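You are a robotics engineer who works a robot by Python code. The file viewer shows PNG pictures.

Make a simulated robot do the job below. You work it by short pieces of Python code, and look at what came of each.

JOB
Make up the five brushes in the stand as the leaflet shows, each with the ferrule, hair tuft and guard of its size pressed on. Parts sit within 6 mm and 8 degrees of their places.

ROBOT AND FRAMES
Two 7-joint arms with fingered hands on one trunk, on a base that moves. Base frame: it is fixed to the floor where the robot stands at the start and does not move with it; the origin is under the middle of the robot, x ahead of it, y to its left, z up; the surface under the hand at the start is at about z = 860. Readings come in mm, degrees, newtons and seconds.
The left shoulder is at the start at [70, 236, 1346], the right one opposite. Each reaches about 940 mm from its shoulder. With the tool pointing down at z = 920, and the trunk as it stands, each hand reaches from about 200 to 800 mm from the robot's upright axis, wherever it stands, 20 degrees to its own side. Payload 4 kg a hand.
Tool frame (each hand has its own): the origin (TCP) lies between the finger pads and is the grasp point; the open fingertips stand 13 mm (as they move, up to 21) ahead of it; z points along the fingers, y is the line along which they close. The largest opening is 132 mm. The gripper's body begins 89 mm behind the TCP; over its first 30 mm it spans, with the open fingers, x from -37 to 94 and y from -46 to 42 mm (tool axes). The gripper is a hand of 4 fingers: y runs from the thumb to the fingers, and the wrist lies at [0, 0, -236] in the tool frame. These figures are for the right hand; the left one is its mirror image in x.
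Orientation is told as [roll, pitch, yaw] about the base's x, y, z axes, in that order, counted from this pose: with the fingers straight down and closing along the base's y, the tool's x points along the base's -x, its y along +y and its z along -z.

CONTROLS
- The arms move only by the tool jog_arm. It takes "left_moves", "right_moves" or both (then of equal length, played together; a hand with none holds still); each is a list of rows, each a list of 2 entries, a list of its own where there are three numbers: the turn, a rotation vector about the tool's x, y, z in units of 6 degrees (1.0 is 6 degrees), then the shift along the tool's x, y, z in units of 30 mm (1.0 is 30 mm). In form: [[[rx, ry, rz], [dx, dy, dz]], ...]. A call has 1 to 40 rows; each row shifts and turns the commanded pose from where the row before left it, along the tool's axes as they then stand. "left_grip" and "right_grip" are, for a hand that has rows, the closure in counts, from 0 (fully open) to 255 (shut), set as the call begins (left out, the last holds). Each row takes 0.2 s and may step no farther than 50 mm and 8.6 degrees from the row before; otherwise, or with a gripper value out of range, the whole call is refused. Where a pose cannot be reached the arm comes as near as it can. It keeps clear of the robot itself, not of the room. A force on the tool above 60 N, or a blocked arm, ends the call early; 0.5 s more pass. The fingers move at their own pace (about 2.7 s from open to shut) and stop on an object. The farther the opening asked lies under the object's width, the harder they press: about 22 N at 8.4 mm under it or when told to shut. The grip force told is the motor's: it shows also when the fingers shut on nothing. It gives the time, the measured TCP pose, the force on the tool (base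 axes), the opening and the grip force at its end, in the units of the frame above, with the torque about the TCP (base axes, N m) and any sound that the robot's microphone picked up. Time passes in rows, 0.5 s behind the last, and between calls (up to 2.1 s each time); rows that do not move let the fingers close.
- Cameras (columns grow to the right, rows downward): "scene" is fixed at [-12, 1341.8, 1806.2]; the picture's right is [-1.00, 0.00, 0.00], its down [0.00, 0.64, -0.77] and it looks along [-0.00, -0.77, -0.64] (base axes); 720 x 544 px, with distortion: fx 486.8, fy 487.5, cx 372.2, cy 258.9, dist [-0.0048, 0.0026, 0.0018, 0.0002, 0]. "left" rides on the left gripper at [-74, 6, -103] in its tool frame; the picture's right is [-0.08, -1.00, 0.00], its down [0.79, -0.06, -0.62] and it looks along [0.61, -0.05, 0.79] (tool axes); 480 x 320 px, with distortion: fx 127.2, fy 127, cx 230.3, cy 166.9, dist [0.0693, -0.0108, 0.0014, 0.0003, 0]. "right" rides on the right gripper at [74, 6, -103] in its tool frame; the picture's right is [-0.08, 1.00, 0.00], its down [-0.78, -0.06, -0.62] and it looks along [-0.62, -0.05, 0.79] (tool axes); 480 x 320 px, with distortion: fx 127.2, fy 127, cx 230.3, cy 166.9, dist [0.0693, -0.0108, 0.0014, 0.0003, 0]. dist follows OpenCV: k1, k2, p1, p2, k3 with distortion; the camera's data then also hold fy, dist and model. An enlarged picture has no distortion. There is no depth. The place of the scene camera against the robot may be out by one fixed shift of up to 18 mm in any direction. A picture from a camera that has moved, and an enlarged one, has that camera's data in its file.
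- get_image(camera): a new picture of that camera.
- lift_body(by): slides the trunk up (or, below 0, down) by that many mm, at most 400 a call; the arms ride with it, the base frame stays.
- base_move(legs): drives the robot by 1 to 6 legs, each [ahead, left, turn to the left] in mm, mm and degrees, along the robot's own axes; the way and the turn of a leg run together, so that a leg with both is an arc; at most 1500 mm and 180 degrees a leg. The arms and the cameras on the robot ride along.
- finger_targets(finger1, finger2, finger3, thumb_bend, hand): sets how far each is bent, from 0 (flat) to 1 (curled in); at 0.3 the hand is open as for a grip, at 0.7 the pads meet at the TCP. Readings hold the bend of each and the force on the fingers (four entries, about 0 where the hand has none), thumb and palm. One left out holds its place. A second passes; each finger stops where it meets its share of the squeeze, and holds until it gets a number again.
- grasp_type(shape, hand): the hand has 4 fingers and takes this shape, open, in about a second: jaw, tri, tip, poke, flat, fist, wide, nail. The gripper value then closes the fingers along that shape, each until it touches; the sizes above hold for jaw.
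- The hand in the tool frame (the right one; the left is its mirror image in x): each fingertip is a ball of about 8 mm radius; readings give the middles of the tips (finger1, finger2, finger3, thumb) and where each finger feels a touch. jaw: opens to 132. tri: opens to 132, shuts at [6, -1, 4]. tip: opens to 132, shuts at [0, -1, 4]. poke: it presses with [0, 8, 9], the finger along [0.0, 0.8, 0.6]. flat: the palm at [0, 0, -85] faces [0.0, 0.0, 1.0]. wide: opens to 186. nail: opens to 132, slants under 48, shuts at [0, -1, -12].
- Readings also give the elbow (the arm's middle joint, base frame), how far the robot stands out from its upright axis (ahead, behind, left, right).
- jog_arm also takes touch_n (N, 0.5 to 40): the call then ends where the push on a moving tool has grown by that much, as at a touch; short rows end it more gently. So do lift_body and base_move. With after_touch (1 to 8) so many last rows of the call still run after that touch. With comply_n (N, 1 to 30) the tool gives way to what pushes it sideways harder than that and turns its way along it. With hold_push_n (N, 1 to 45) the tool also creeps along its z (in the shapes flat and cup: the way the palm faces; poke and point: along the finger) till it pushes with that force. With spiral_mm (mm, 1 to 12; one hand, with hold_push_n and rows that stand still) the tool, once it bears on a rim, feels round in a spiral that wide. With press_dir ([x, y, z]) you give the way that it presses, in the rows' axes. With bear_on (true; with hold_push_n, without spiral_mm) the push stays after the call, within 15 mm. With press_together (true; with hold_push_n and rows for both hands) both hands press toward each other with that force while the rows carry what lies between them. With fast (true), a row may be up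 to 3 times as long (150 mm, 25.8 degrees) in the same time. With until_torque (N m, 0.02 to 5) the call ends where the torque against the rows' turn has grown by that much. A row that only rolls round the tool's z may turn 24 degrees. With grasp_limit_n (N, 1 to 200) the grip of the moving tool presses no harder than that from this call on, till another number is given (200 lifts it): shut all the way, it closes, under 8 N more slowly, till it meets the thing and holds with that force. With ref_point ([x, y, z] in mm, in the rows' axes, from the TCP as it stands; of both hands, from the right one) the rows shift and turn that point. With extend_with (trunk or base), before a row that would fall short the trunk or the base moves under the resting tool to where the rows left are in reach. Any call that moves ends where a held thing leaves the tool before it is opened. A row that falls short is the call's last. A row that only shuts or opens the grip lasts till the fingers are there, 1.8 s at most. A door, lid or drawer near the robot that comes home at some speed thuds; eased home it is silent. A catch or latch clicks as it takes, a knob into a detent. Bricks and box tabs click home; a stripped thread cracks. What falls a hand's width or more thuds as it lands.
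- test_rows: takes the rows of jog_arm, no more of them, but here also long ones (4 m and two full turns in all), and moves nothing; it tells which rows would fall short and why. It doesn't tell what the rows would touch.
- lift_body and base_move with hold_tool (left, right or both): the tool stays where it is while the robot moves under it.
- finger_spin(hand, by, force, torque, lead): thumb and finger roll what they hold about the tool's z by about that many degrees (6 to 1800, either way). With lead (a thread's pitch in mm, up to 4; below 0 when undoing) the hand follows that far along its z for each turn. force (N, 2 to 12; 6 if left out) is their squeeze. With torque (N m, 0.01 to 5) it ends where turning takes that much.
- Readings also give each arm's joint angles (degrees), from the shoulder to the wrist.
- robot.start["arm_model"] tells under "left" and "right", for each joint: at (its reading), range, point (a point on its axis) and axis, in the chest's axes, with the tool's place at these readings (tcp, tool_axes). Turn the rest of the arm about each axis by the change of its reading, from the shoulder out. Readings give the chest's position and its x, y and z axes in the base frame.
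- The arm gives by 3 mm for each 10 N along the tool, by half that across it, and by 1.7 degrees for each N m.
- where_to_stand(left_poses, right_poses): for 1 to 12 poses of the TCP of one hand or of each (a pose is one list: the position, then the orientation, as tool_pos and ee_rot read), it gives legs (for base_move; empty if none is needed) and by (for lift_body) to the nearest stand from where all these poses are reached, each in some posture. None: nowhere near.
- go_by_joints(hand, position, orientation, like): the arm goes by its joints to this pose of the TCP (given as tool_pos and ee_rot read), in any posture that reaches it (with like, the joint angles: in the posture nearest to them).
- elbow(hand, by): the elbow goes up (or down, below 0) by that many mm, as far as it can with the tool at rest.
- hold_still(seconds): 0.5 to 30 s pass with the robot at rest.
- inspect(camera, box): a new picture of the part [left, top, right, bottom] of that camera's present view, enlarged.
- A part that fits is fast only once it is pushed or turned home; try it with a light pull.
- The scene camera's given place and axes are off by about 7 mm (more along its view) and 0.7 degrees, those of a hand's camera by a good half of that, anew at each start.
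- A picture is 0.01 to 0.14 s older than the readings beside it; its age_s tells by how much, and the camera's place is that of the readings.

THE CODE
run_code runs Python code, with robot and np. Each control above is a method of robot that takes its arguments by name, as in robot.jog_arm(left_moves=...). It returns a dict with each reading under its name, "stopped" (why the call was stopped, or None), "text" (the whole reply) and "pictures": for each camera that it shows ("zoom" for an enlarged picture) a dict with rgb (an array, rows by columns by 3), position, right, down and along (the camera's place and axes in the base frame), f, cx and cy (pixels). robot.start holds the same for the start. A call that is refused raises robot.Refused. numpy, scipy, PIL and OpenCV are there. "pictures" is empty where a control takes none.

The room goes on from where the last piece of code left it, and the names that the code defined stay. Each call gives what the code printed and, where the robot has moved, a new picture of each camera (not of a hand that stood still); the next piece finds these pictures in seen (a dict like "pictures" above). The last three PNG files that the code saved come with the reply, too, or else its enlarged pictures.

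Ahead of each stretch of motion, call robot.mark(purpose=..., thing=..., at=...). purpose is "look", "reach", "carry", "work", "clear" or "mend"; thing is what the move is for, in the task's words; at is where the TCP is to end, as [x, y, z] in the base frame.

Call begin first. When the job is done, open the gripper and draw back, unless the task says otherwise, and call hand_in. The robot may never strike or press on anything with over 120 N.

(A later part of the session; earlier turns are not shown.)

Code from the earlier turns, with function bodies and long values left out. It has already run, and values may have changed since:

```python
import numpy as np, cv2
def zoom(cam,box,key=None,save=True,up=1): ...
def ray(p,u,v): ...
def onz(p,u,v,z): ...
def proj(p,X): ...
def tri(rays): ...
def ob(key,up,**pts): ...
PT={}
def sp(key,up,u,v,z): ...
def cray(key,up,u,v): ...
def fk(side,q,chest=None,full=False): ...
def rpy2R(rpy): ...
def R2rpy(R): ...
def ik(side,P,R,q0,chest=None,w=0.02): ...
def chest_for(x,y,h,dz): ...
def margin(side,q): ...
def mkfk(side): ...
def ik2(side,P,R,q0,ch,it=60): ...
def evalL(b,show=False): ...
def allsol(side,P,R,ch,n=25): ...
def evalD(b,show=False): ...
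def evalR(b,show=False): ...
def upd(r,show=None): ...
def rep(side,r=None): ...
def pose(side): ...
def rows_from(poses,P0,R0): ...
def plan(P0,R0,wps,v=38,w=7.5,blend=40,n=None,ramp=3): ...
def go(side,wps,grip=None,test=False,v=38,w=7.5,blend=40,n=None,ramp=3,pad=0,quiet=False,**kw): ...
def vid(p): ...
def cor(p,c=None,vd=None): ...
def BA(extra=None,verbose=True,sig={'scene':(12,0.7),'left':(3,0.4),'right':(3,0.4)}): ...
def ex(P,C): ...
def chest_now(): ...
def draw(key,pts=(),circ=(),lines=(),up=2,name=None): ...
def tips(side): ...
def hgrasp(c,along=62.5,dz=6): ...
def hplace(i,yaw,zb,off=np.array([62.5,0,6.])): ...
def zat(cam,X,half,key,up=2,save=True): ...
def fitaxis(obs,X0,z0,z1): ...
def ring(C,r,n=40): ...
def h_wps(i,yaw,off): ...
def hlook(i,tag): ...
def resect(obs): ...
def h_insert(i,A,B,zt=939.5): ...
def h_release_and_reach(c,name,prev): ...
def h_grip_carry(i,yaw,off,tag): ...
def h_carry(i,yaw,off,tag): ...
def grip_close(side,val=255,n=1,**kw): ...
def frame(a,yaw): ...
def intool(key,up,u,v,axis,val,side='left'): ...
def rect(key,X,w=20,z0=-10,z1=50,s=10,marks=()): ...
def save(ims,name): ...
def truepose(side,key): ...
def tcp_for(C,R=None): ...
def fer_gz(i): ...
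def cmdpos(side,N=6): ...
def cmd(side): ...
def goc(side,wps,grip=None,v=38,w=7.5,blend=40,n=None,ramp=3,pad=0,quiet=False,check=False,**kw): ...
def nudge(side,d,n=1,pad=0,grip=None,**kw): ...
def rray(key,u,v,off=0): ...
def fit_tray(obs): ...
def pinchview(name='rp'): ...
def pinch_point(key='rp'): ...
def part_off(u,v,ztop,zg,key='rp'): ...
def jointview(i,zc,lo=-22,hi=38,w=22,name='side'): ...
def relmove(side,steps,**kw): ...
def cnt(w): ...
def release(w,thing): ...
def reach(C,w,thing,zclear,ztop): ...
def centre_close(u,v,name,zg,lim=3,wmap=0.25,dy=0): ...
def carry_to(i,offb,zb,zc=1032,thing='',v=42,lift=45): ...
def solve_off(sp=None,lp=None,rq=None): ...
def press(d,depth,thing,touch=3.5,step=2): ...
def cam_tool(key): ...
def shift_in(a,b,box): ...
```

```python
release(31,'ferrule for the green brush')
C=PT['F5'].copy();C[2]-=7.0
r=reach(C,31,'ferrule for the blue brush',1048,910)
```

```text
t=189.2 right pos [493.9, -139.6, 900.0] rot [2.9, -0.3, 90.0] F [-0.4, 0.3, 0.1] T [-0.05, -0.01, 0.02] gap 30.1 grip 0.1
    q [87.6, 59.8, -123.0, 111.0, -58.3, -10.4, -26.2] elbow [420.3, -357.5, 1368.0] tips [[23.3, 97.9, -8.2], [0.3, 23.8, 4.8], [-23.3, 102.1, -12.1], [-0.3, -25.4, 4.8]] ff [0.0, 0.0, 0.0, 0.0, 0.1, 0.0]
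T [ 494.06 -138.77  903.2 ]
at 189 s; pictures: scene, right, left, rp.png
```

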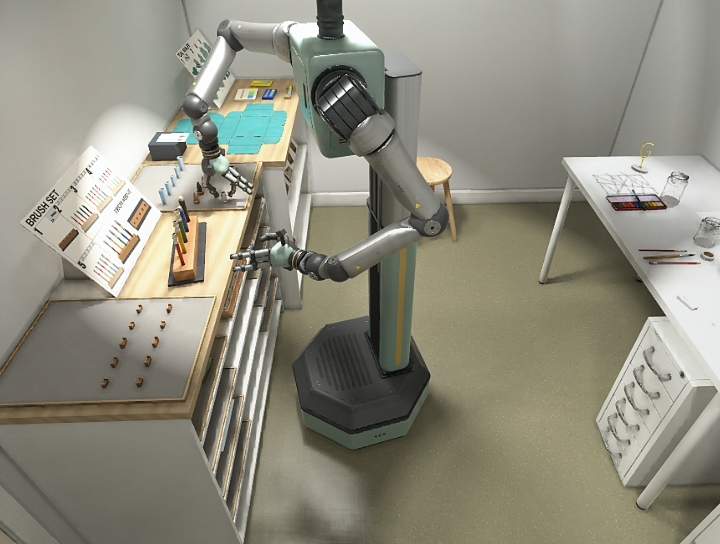

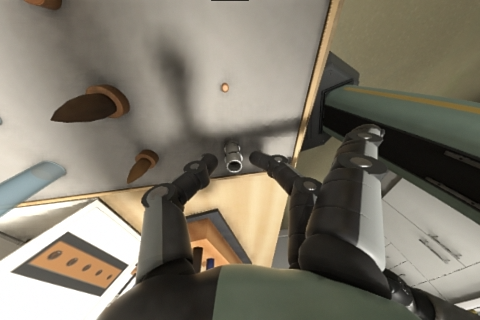

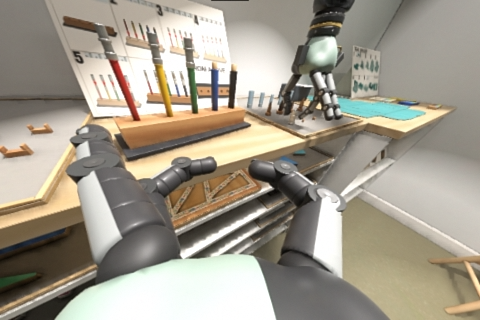

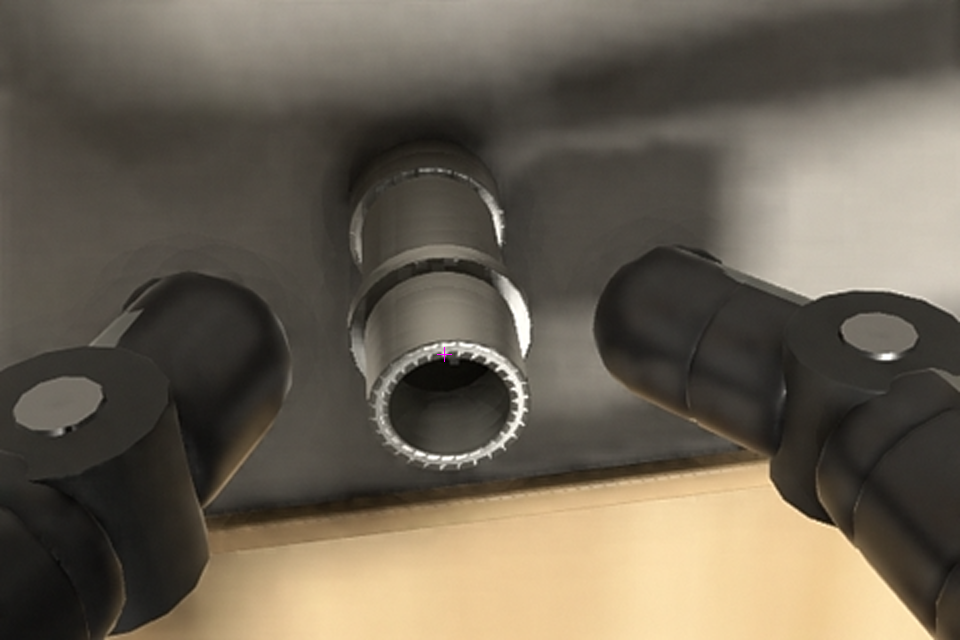

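```python
print(cmd('right')[0],pose('right')[0]); pinchview()
print(part_off(449,405,905.8,898.8))
X=PT['F5'].copy();X[2]=890
zat('scene',X,55,'sp',save=False);zat('left',X,55,'lp',save=False)
save([rect('sp',X,35,-25,30),rect('lp',X,35,-25,30)],'side')
```

```text
[ 493.46 -138.04  902.19] [ 493.9 -139.6  900. ]
offset [0.13 0.03 1.65] cmd-read [-0.44  1.56  2.19] | by map None
[0.13 0.03 1.65]
at 189 s; pictures: scene, rp.png, side.png
```

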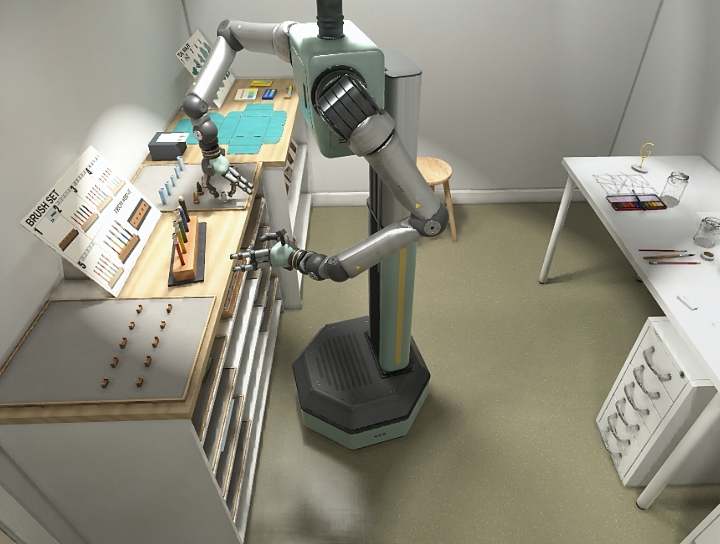

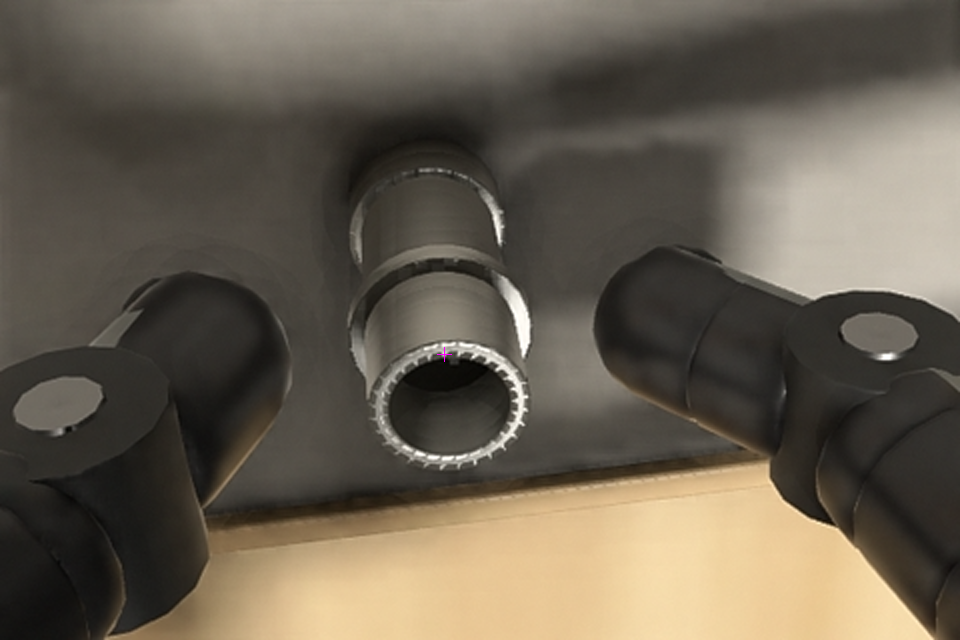

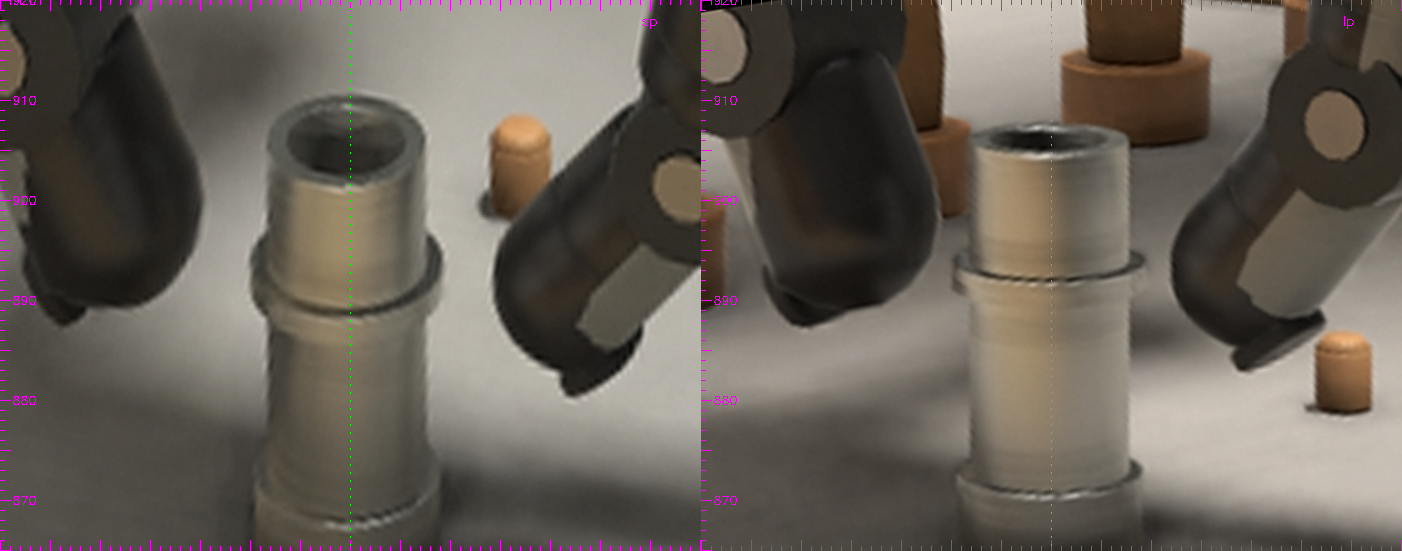

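```python
r=nudge('right',[0,-0.8,3.8],n=1,pad=7,grip=255,grasp_limit_n=3)
if min(r['right_finger forces'][1],r['right_finger forces'][4])<1.5: r=upd(robot.hold_still(seconds=0.6),'right')
pinchview();print(cmd('right')[0])
zat('scene',X,55,'sp',save=False);zat('left',X,55,'lp',save=False)
save([rect('sp',X,35,-25,30),rect('lp',X,35,-25,30)],'side')
```

```text
t=191.8 right pos [493.8, -137.4, 905.5] rot [2.9, -0.3, 90.0] F [-0.2, -0.4, 0.5] T [-0.04, 0.03, 0.02] gap 12.9 grip 3.1
    q [88.2, 60.1, -122.7, 111.5, -59.0, -10.2, -25.9] elbow [418.0, -361.5, 1370.6] tips [[23.2, 91.5, -3.0], [0.3, 14.4, 4.5], [-22.8, 91.9, -4.3], [-0.2, -15.1, 3.3]] ff [0.0, 2.5, 0.1, 0.0, 2.4, 0.1]
    touch [None, [-1.2, 9.3, 5.0], None, [-1.9, -8.5, 4.8]]
[ 493.56 -138.86  905.75]
at 192 s; pictures: scene, right, left, rp.png, side.png
```

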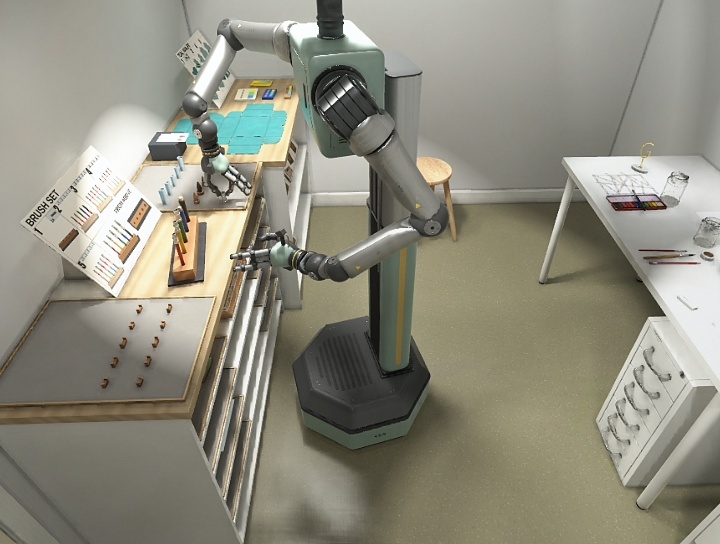

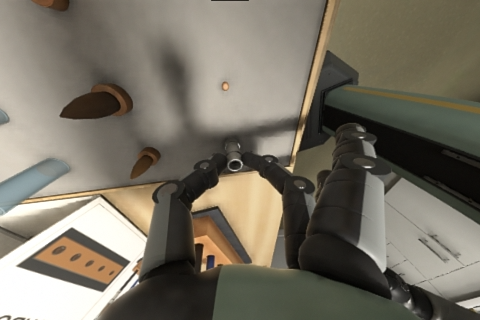

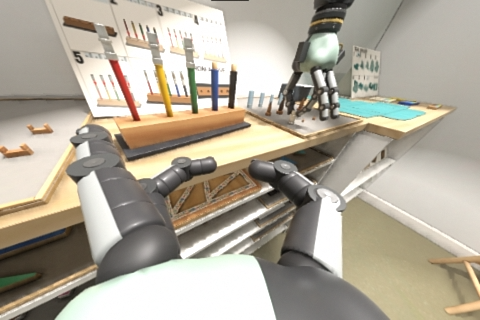

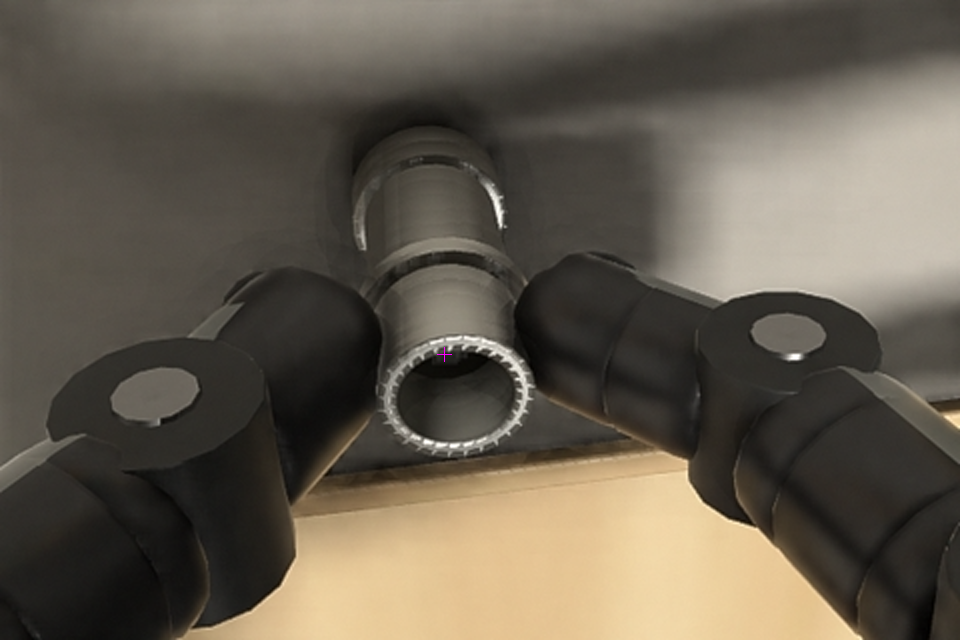

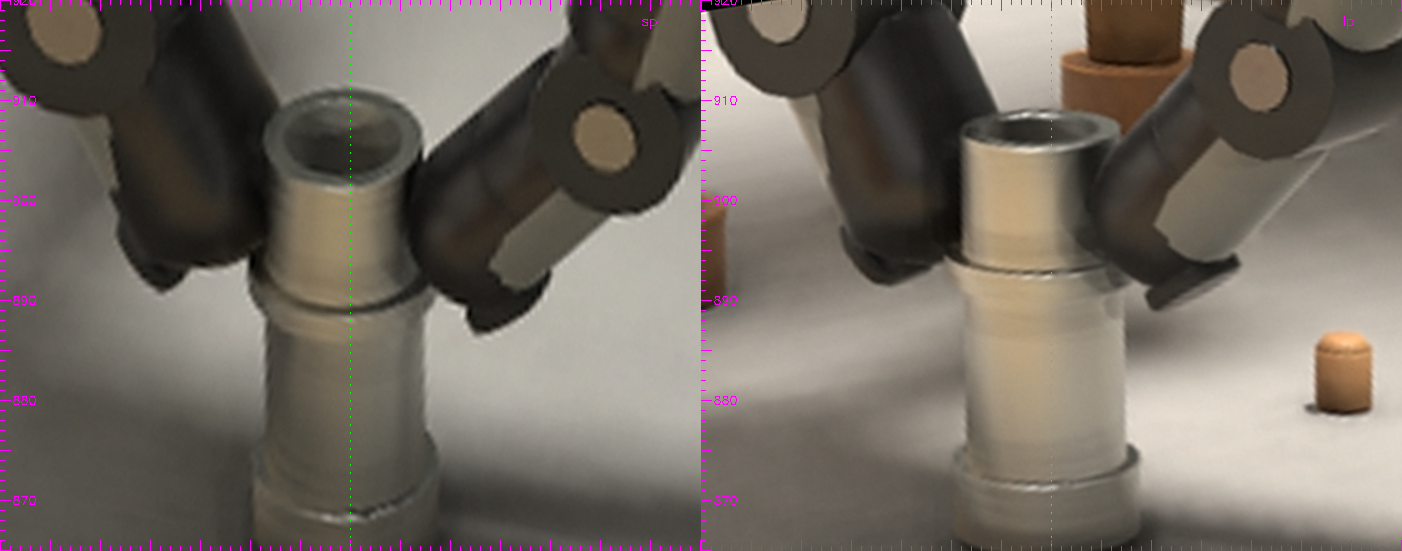

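```python
r=carry_to(4,np.array([1.0,1.5,-39.3]),1000.5,zc=1026,thing='ferrule for the blue brush')
jointview(4,996,lo=-12,hi=48); print(r.get('right_touch'))
```

```text
t=195.3 right pos [557.9, 87.6, 1040.3] rot [3.3, 0.3, 89.9] F [-0.4, -0.3, 0.6] T [0.01, 0.0, -0.01] gap 13.0 grip 2.9
    q [100.8, 26.1, -113.0, 96.6, -71.3, 10.8, -4.3] elbow [495.9, -170.4, 1441.0] tips [[22.7, 90.3, -2.9], [0.3, 14.4, 4.5], [-23.5, 91.2, -2.5], [-0.2, -15.1, 3.3]] ff [0.0, 2.7, 0.0, 0.1, 2.5, 0.0]
T [ 555.98   88.69 1039.8 ]
[None, [-0.9, 8.1, 4.9], None, [-2.1, -8.1, 3.4]]
at 195 s; pictures: scene, right, left, side.png
```

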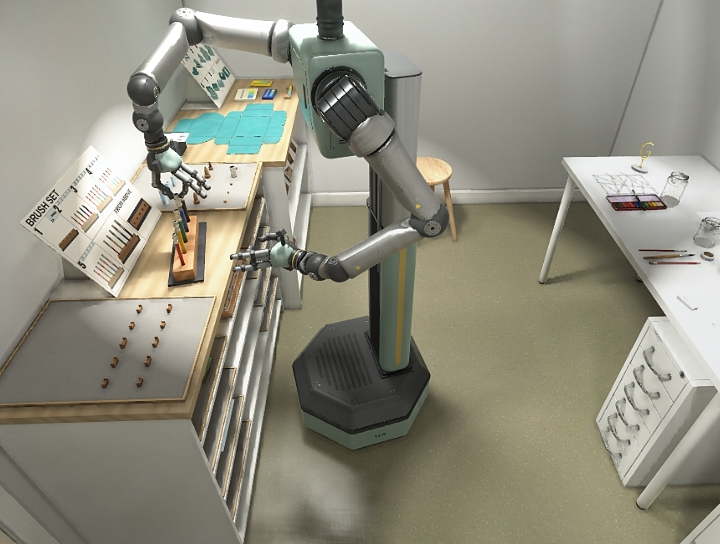

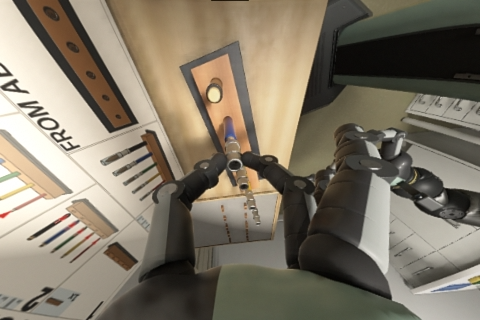

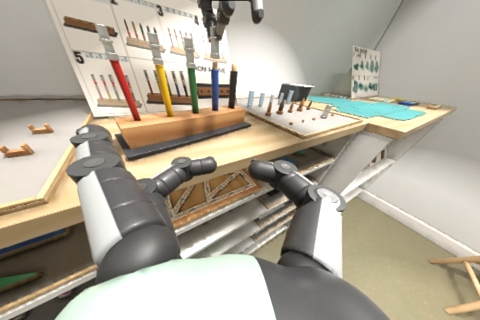

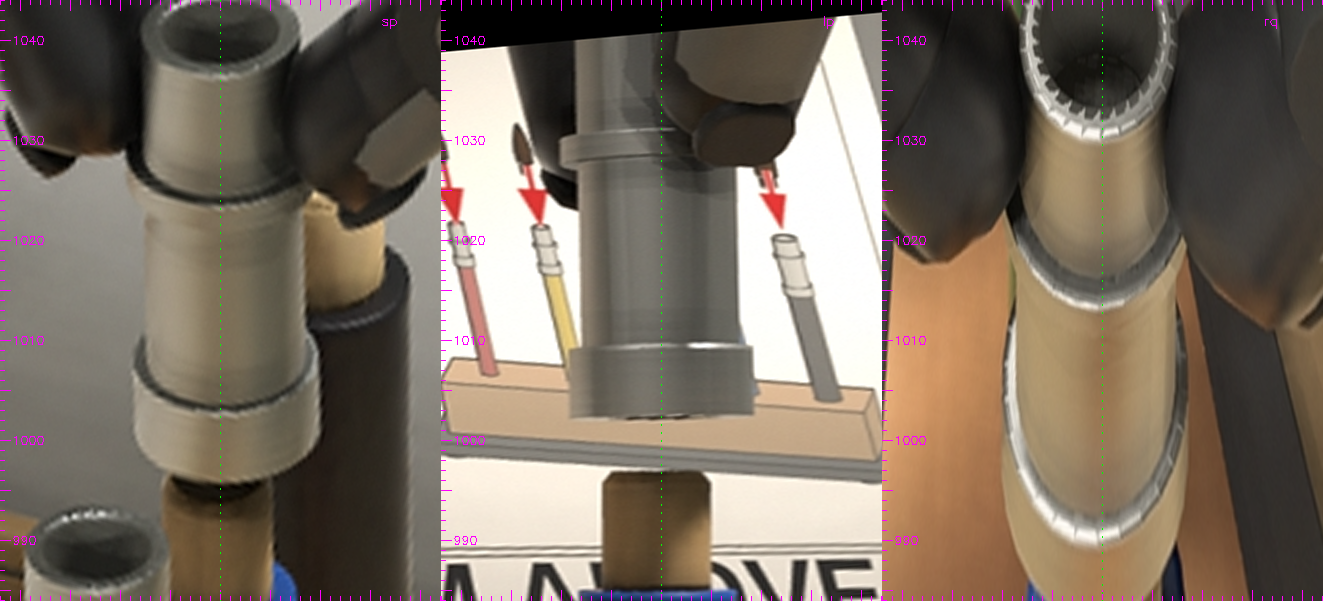

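```python
d=solve_off(8.5,5);r=press(d,17.5,'ferrule for the blue brush',touch=6); jointview(4,990,lo=-15,hi=42)
```

```text
part off by [-0.86 -0.16] res [0. 0.]
STOPPED: stopped in row 12 (right hand): the force on the tool changed by as much as was asked; the commanded pose now lies on the row's line, as far along as the tool got
t=198.6 right pos [558.8, 89.7, 1020.6] rot [3.3, 0.3, 89.9] F [0.8, 0.1, 1.6] T [-0.01, -0.05, 0.0] gap 14.0 grip 3.3
    q [98.8, 25.6, -113.7, 95.3, -70.0, 9.2, -5.0] elbow [495.6, -167.9, 1427.2] tips [[22.7, 90.3, -2.9], [0.3, 13.7, 5.3], [-23.5, 91.2, -2.5], [-0.2, -15.1, 3.3]] ff [0.0, 2.8, 0.0, 0.0, 3.1, 0.0]
    touch [None, [-1.6, 9.8, 5.9], None, [-2.2, -8.0, 6.3]] meanF None ['heard: snap']
[ 557.93   88.61 1020.83]
at 199 s; pictures: scene, right, side.png
```

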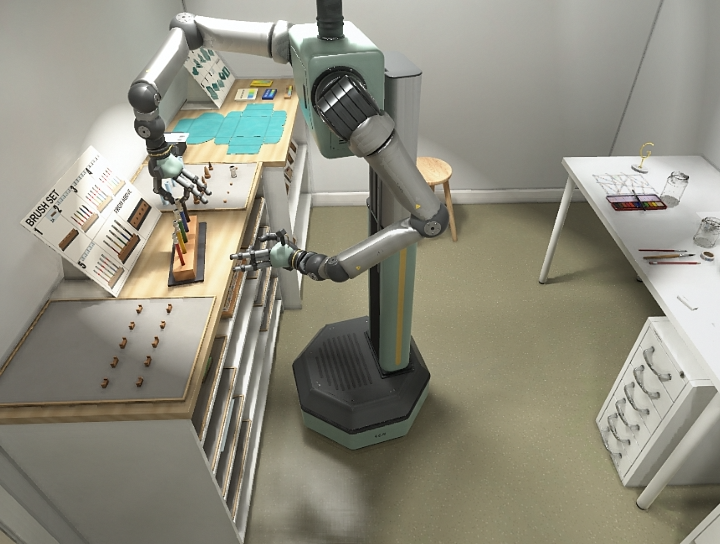

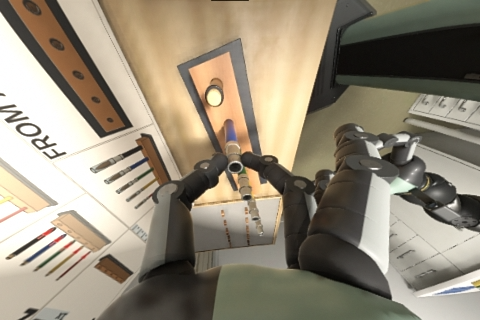

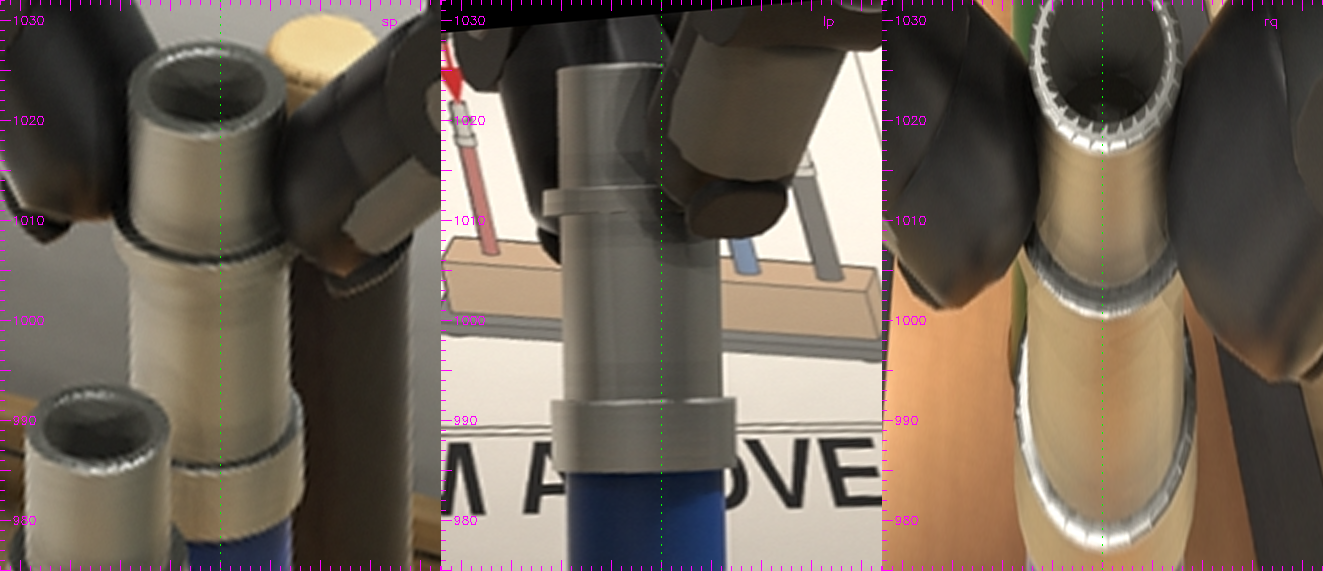

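```python
release(33,'ferrule for the blue brush')
C=PT['F2'].copy();C[2]-=6.0
r=reach(C,33,'ferrule for the black brush',1050,912)
def trayview(name,zc,lo=-25,hi=30,w=30):
    X=PT[name].copy();X[2]=zc
    zat('scene',X,55,'sp',save=False);zat('left',X,55,'lp',save=False)
    save([rect('sp',X,w,lo,hi),rect('lp',X,w,lo,hi)],'side')
trayview('F2',893); print(cmd('right')[0])
```

```text
t=204.5 right pos [500.5, -314.6, 905.4] rot [3.1, -0.3, 89.9] F [-0.4, -0.3, -0.1] T [0.0, 0.01, 0.0] gap 34.4 grip 0.2
    q [91.1, 81.3, -124.8, 101.9, -59.2, -4.5, -55.2] elbow [318.4, -442.5, 1376.6] tips [[23.0, 100.0, -10.4], [0.0, 24.3, 5.4], [-23.0, 103.3, -11.8], [-0.2, -26.4, 3.2]] ff [0.1, 0.1, 0.0, 0.0, 0.0, 0.1]
T [ 499.69 -318.24  907.27]
[ 499.04 -317.86  905.88]
at 205 s; pictures: scene, right, left, rp.png, side.png
```

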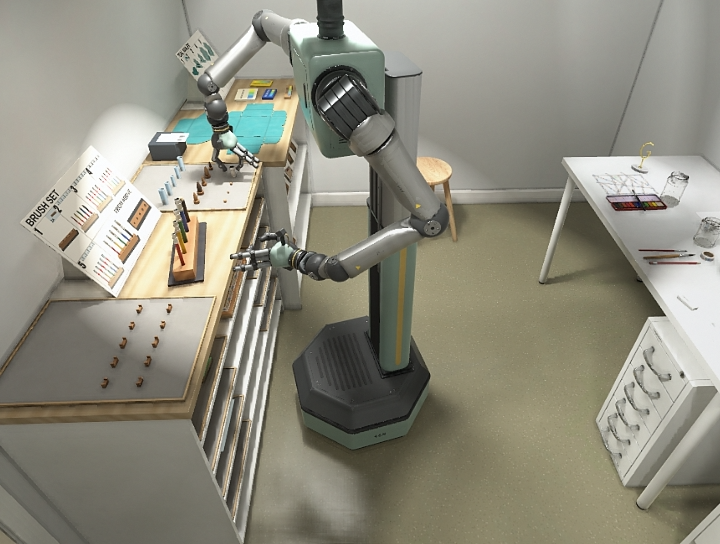

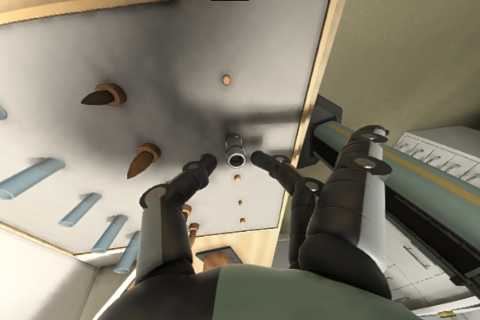

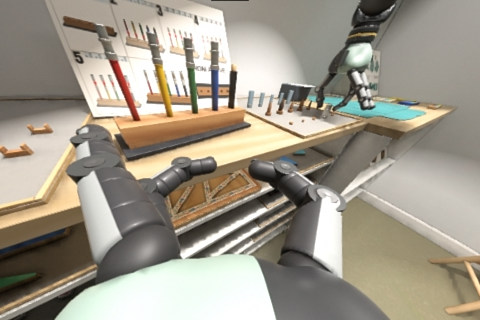

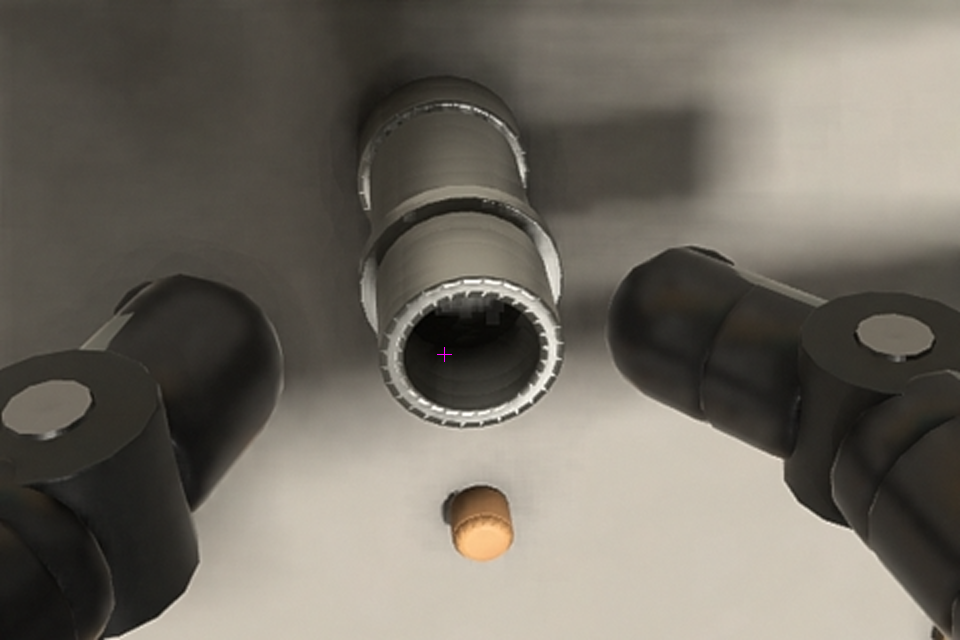

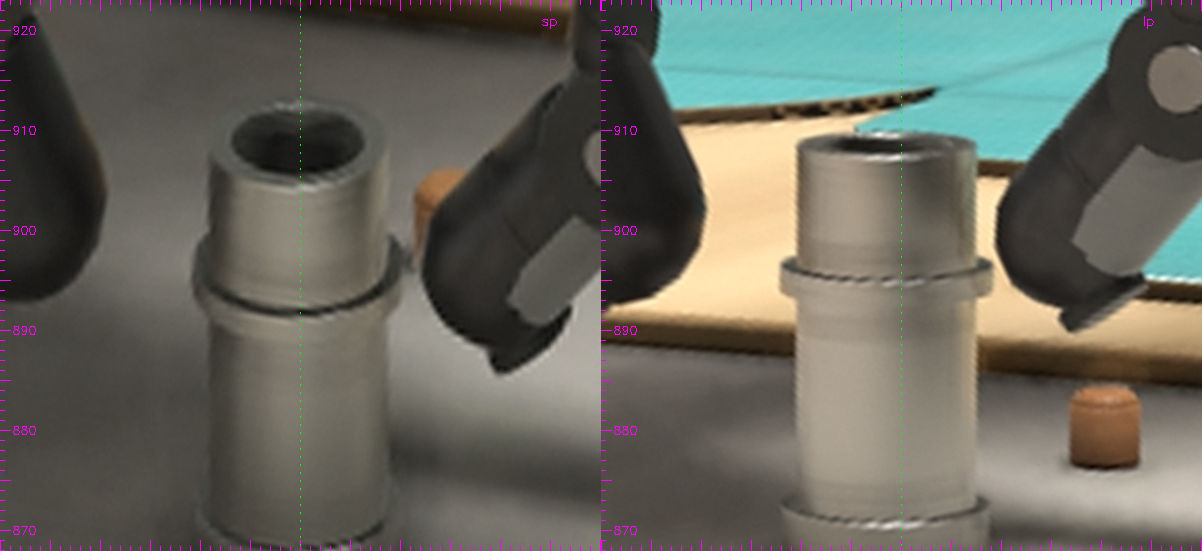

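```python
pinchview();trayview('F2',893);print(pose('right')[0],cmd('right')[0]);print(part_off(471,353,908.9,902.4))
```

```text
[ 500.5 -314.6  905.4] [ 499.04 -317.86  905.88]
offset [-2.38 -5.15  1.04] cmd-read [-1.46 -3.26  0.48] | by map None
[-2.38 -5.15  1.04]
at 205 s; pictures: scene, rp.png, side.png
```

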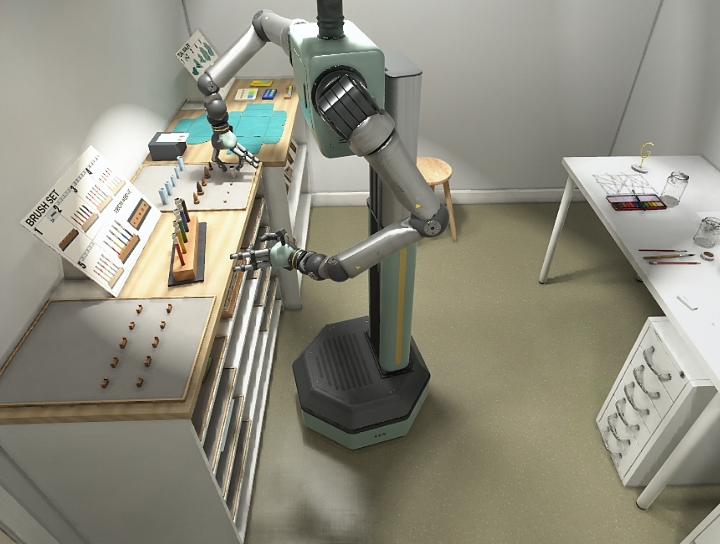

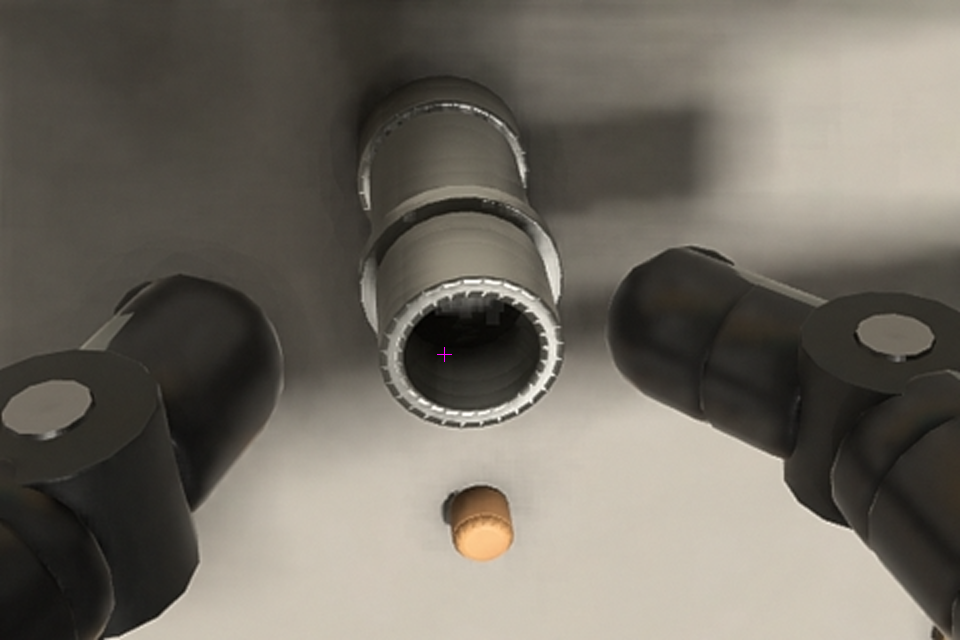

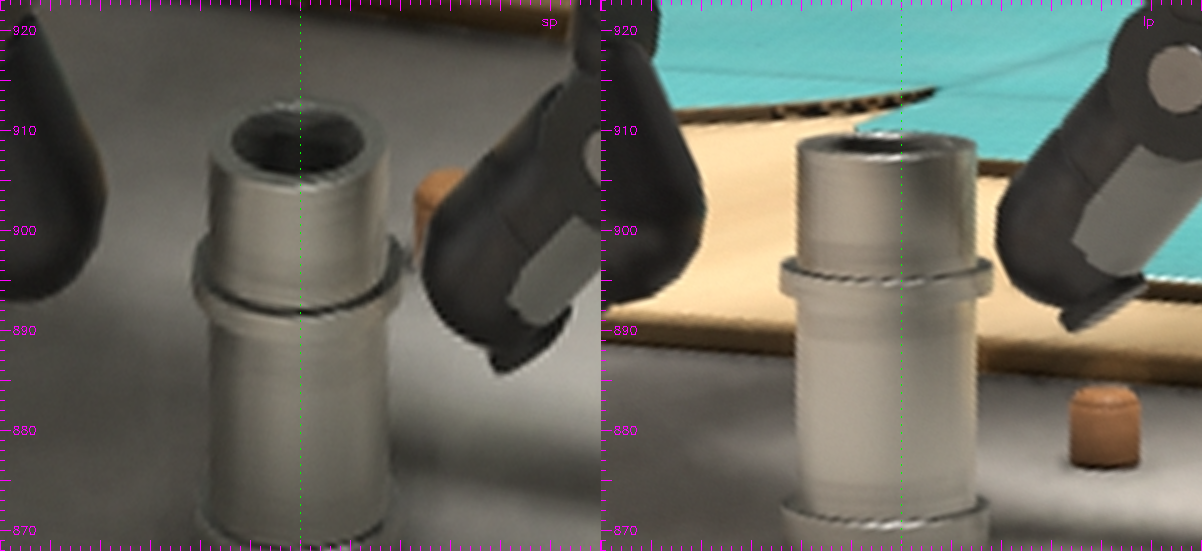

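```python
r=nudge('right',[-2.4,-4.6,1.6],n=1,pad=1,grip=cnt(25))
pinchview();trayview('F2',893);print(cmd('right')[0])
```

```text
t=205.4 right pos [499.6, -319.9, 906.7] rot [3.1, -0.3, 89.9] F [0.5, -0.1, -0.1] T [-0.01, -0.01, -0.01] gap 28.2 grip 2.4
    q [91.2, 82.2, -124.7, 101.8, -59.4, -4.5, -56.2] elbow [314.0, -443.6, 1377.8] tips [[22.6, 101.9, -12.3], [0.0, 22.0, 5.2], [-23.3, 99.9, -9.9], [0.0, -23.4, 3.5]] ff [0.0, 0.1, 0.0, 0.0, 0.1, 0.0]
    touch None
[ 496.59 -322.54  907.36]
at 205 s; pictures: scene, right, left, rp.png, side.png
```

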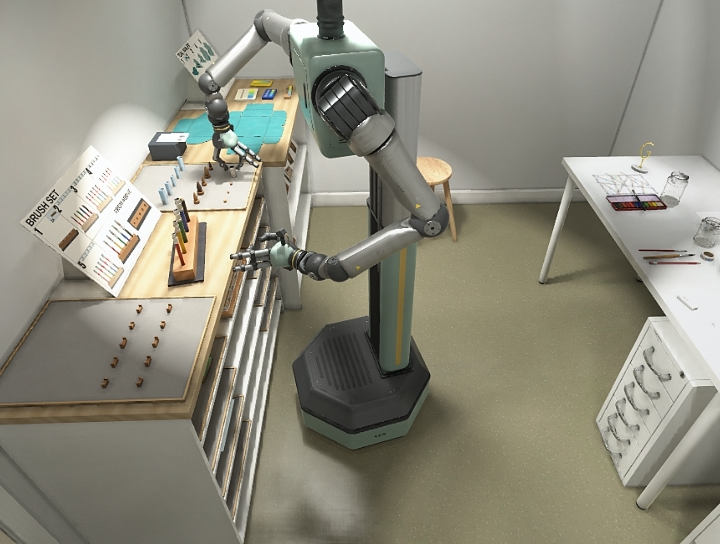

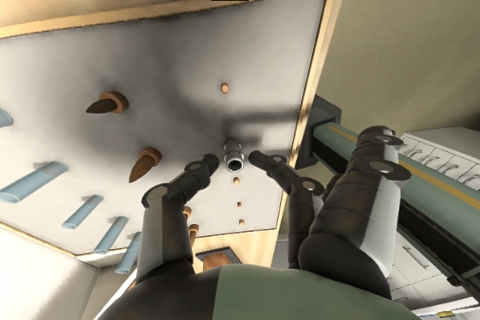

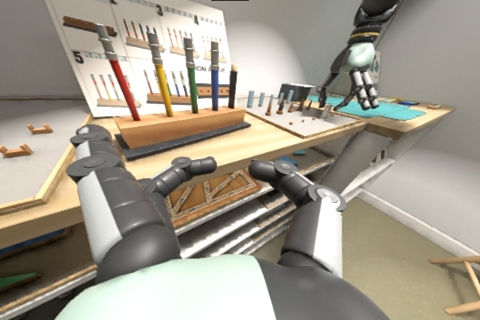

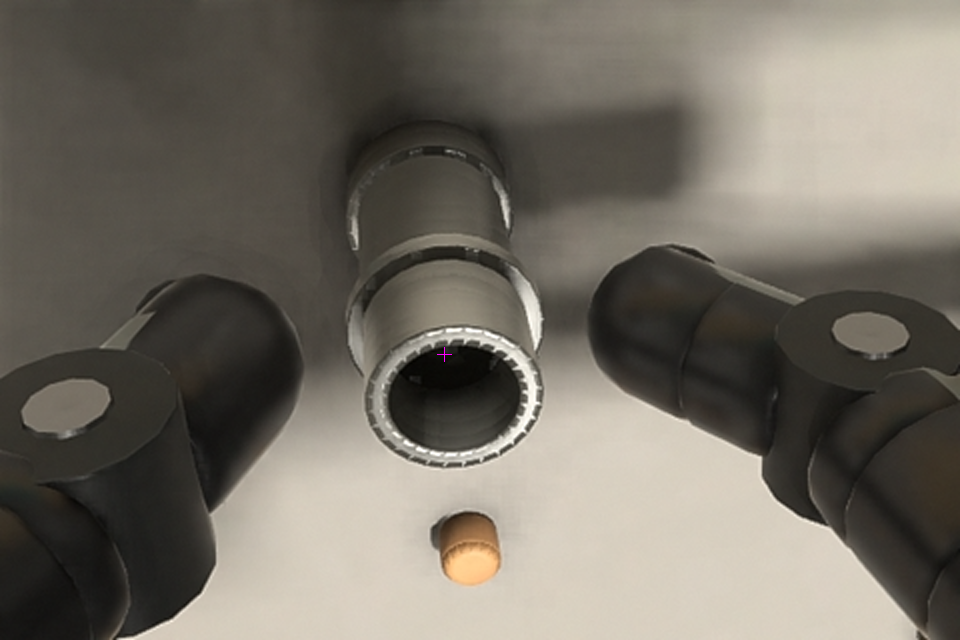

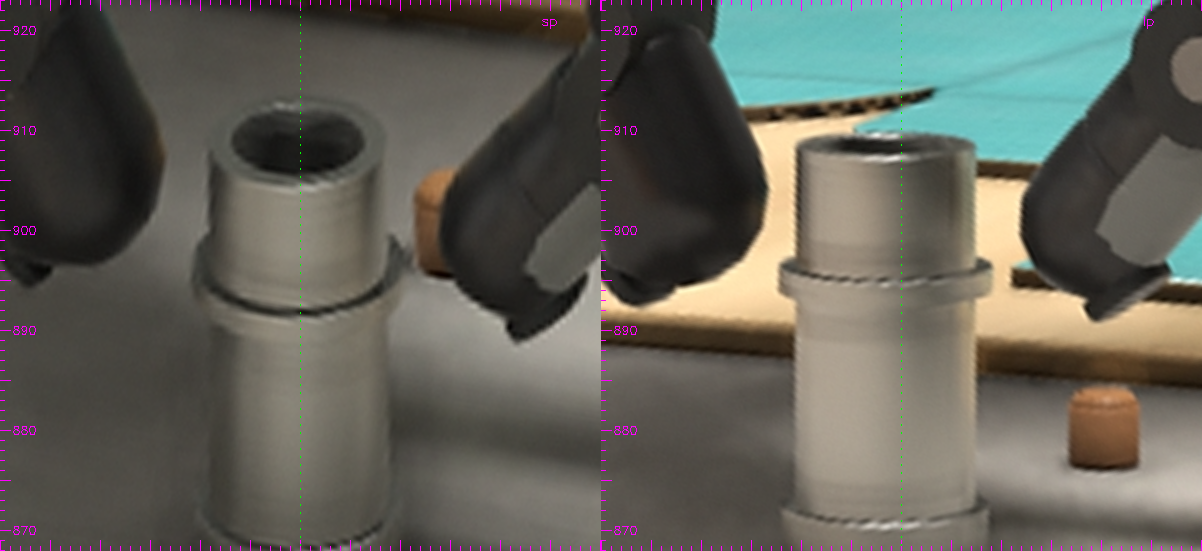

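```python
r=nudge('right',[0.2,0.9,0],n=1,pad=4,grip=255,grasp_limit_n=3)
if min(r['right_finger forces'][1],r['right_finger forces'][4])<1.5: r=upd(robot.hold_still(seconds=0.6),'right')
pinchview();t=r['right_touch'];print(t)
if t[1] is not None and t[3] is not None and abs(t[1][0]+t[3][0])/2<1.8:
    r=carry_to(5,np.array([1.0,0.5,-40.6]),1000.5,zc=1026,thing='ferrule for the black brush')
    jointview(5,996,lo=-12,hi=48); print(r.get('right_touch'))
```

```text
t=206.9 right pos [499.5, -319.7, 906.9] rot [3.1, -0.3, 89.9] F [-0.8, 0.4, -0.4] T [-0.03, 0.01, -0.02] gap 13.5 grip 3.1
    q [91.1, 82.3, -124.7, 101.9, -59.4, -4.6, -56.1] elbow [314.9, -443.8, 1376.7] tips [[23.4, 94.8, -6.3], [0.5, 13.0, 5.0], [-23.0, 93.2, -3.5], [0.3, -17.8, 3.9]] ff [0.1, 2.9, 0.0, 0.1, 2.7, 0.1]
    touch [None, [-1.4, 8.7, 5.9], None, [-2.3, -9.9, 5.8]]
[None, [-1.4, 8.7, 5.9], None, [-2.3, -9.9, 5.8]]
at 207 s; pictures: scene, right, left, rp.png
```

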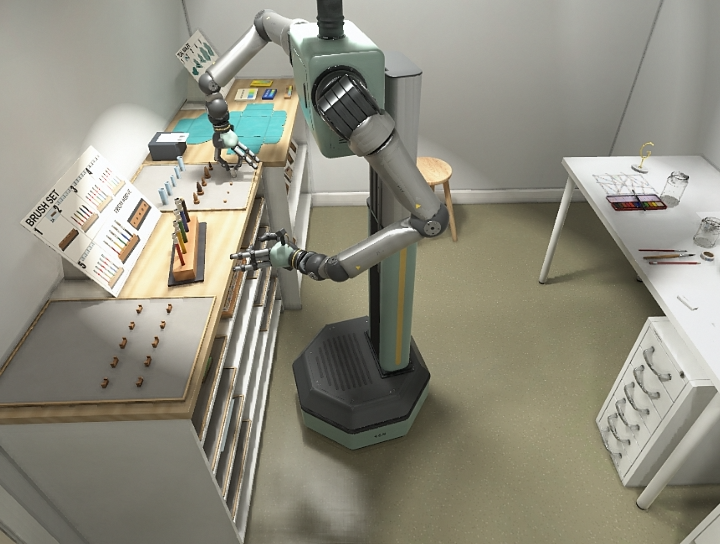

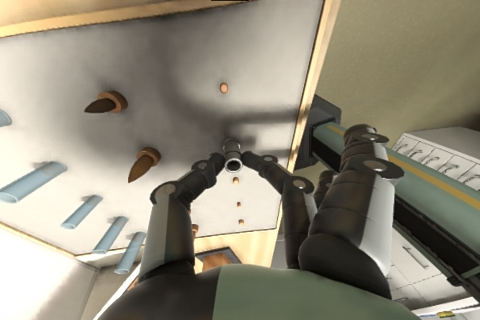

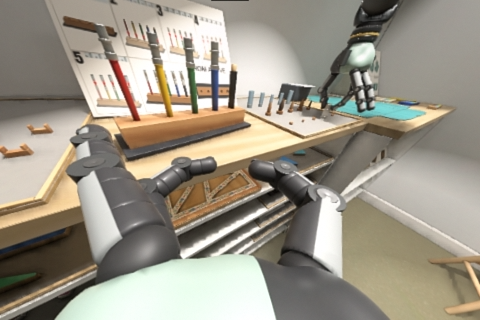

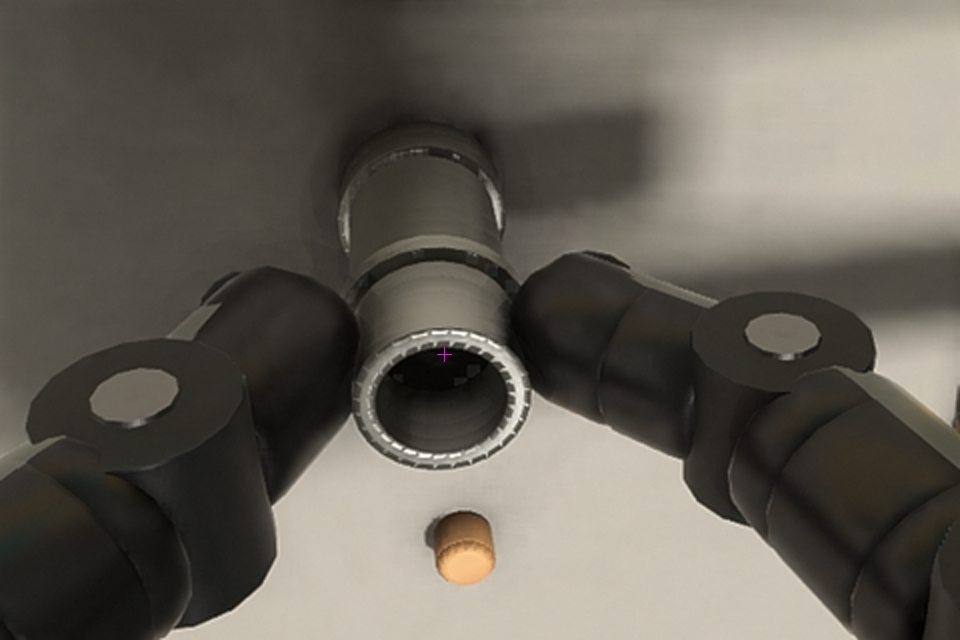

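```python
r=carry_to(5,np.array([2.0,1.0,-40.6]),1000.5,zc=1026,thing='ferrule for the black brush')
jointview(5,996,lo=-12,hi=48); print(r.get('right_touch'))
```

```text
t=210.8 right pos [566.2, 33.6, 1040.5] rot [3.1, 0.1, 90.0] F [0.4, 0.0, 0.7] T [0.02, 0.0, -0.02] gap 13.4 grip 3.1
    q [101.0, 34.3, -113.4, 100.2, -72.2, 8.9, -9.1] elbow [486.3, -218.0, 1440.2] tips [[23.2, 91.5, -2.4], [0.5, 13.0, 5.0], [-22.8, 91.3, -3.0], [0.3, -17.8, 3.9]] ff [0.0, 2.5, 0.0, 0.0, 2.7, 0.0]
T [ 567.19   35.   1041.1 ]
[None, [-0.8, 8.3, 6.1], None, [-1.5, -9.7, 5.2]]
at 211 s; pictures: scene, right, left, side.png
```

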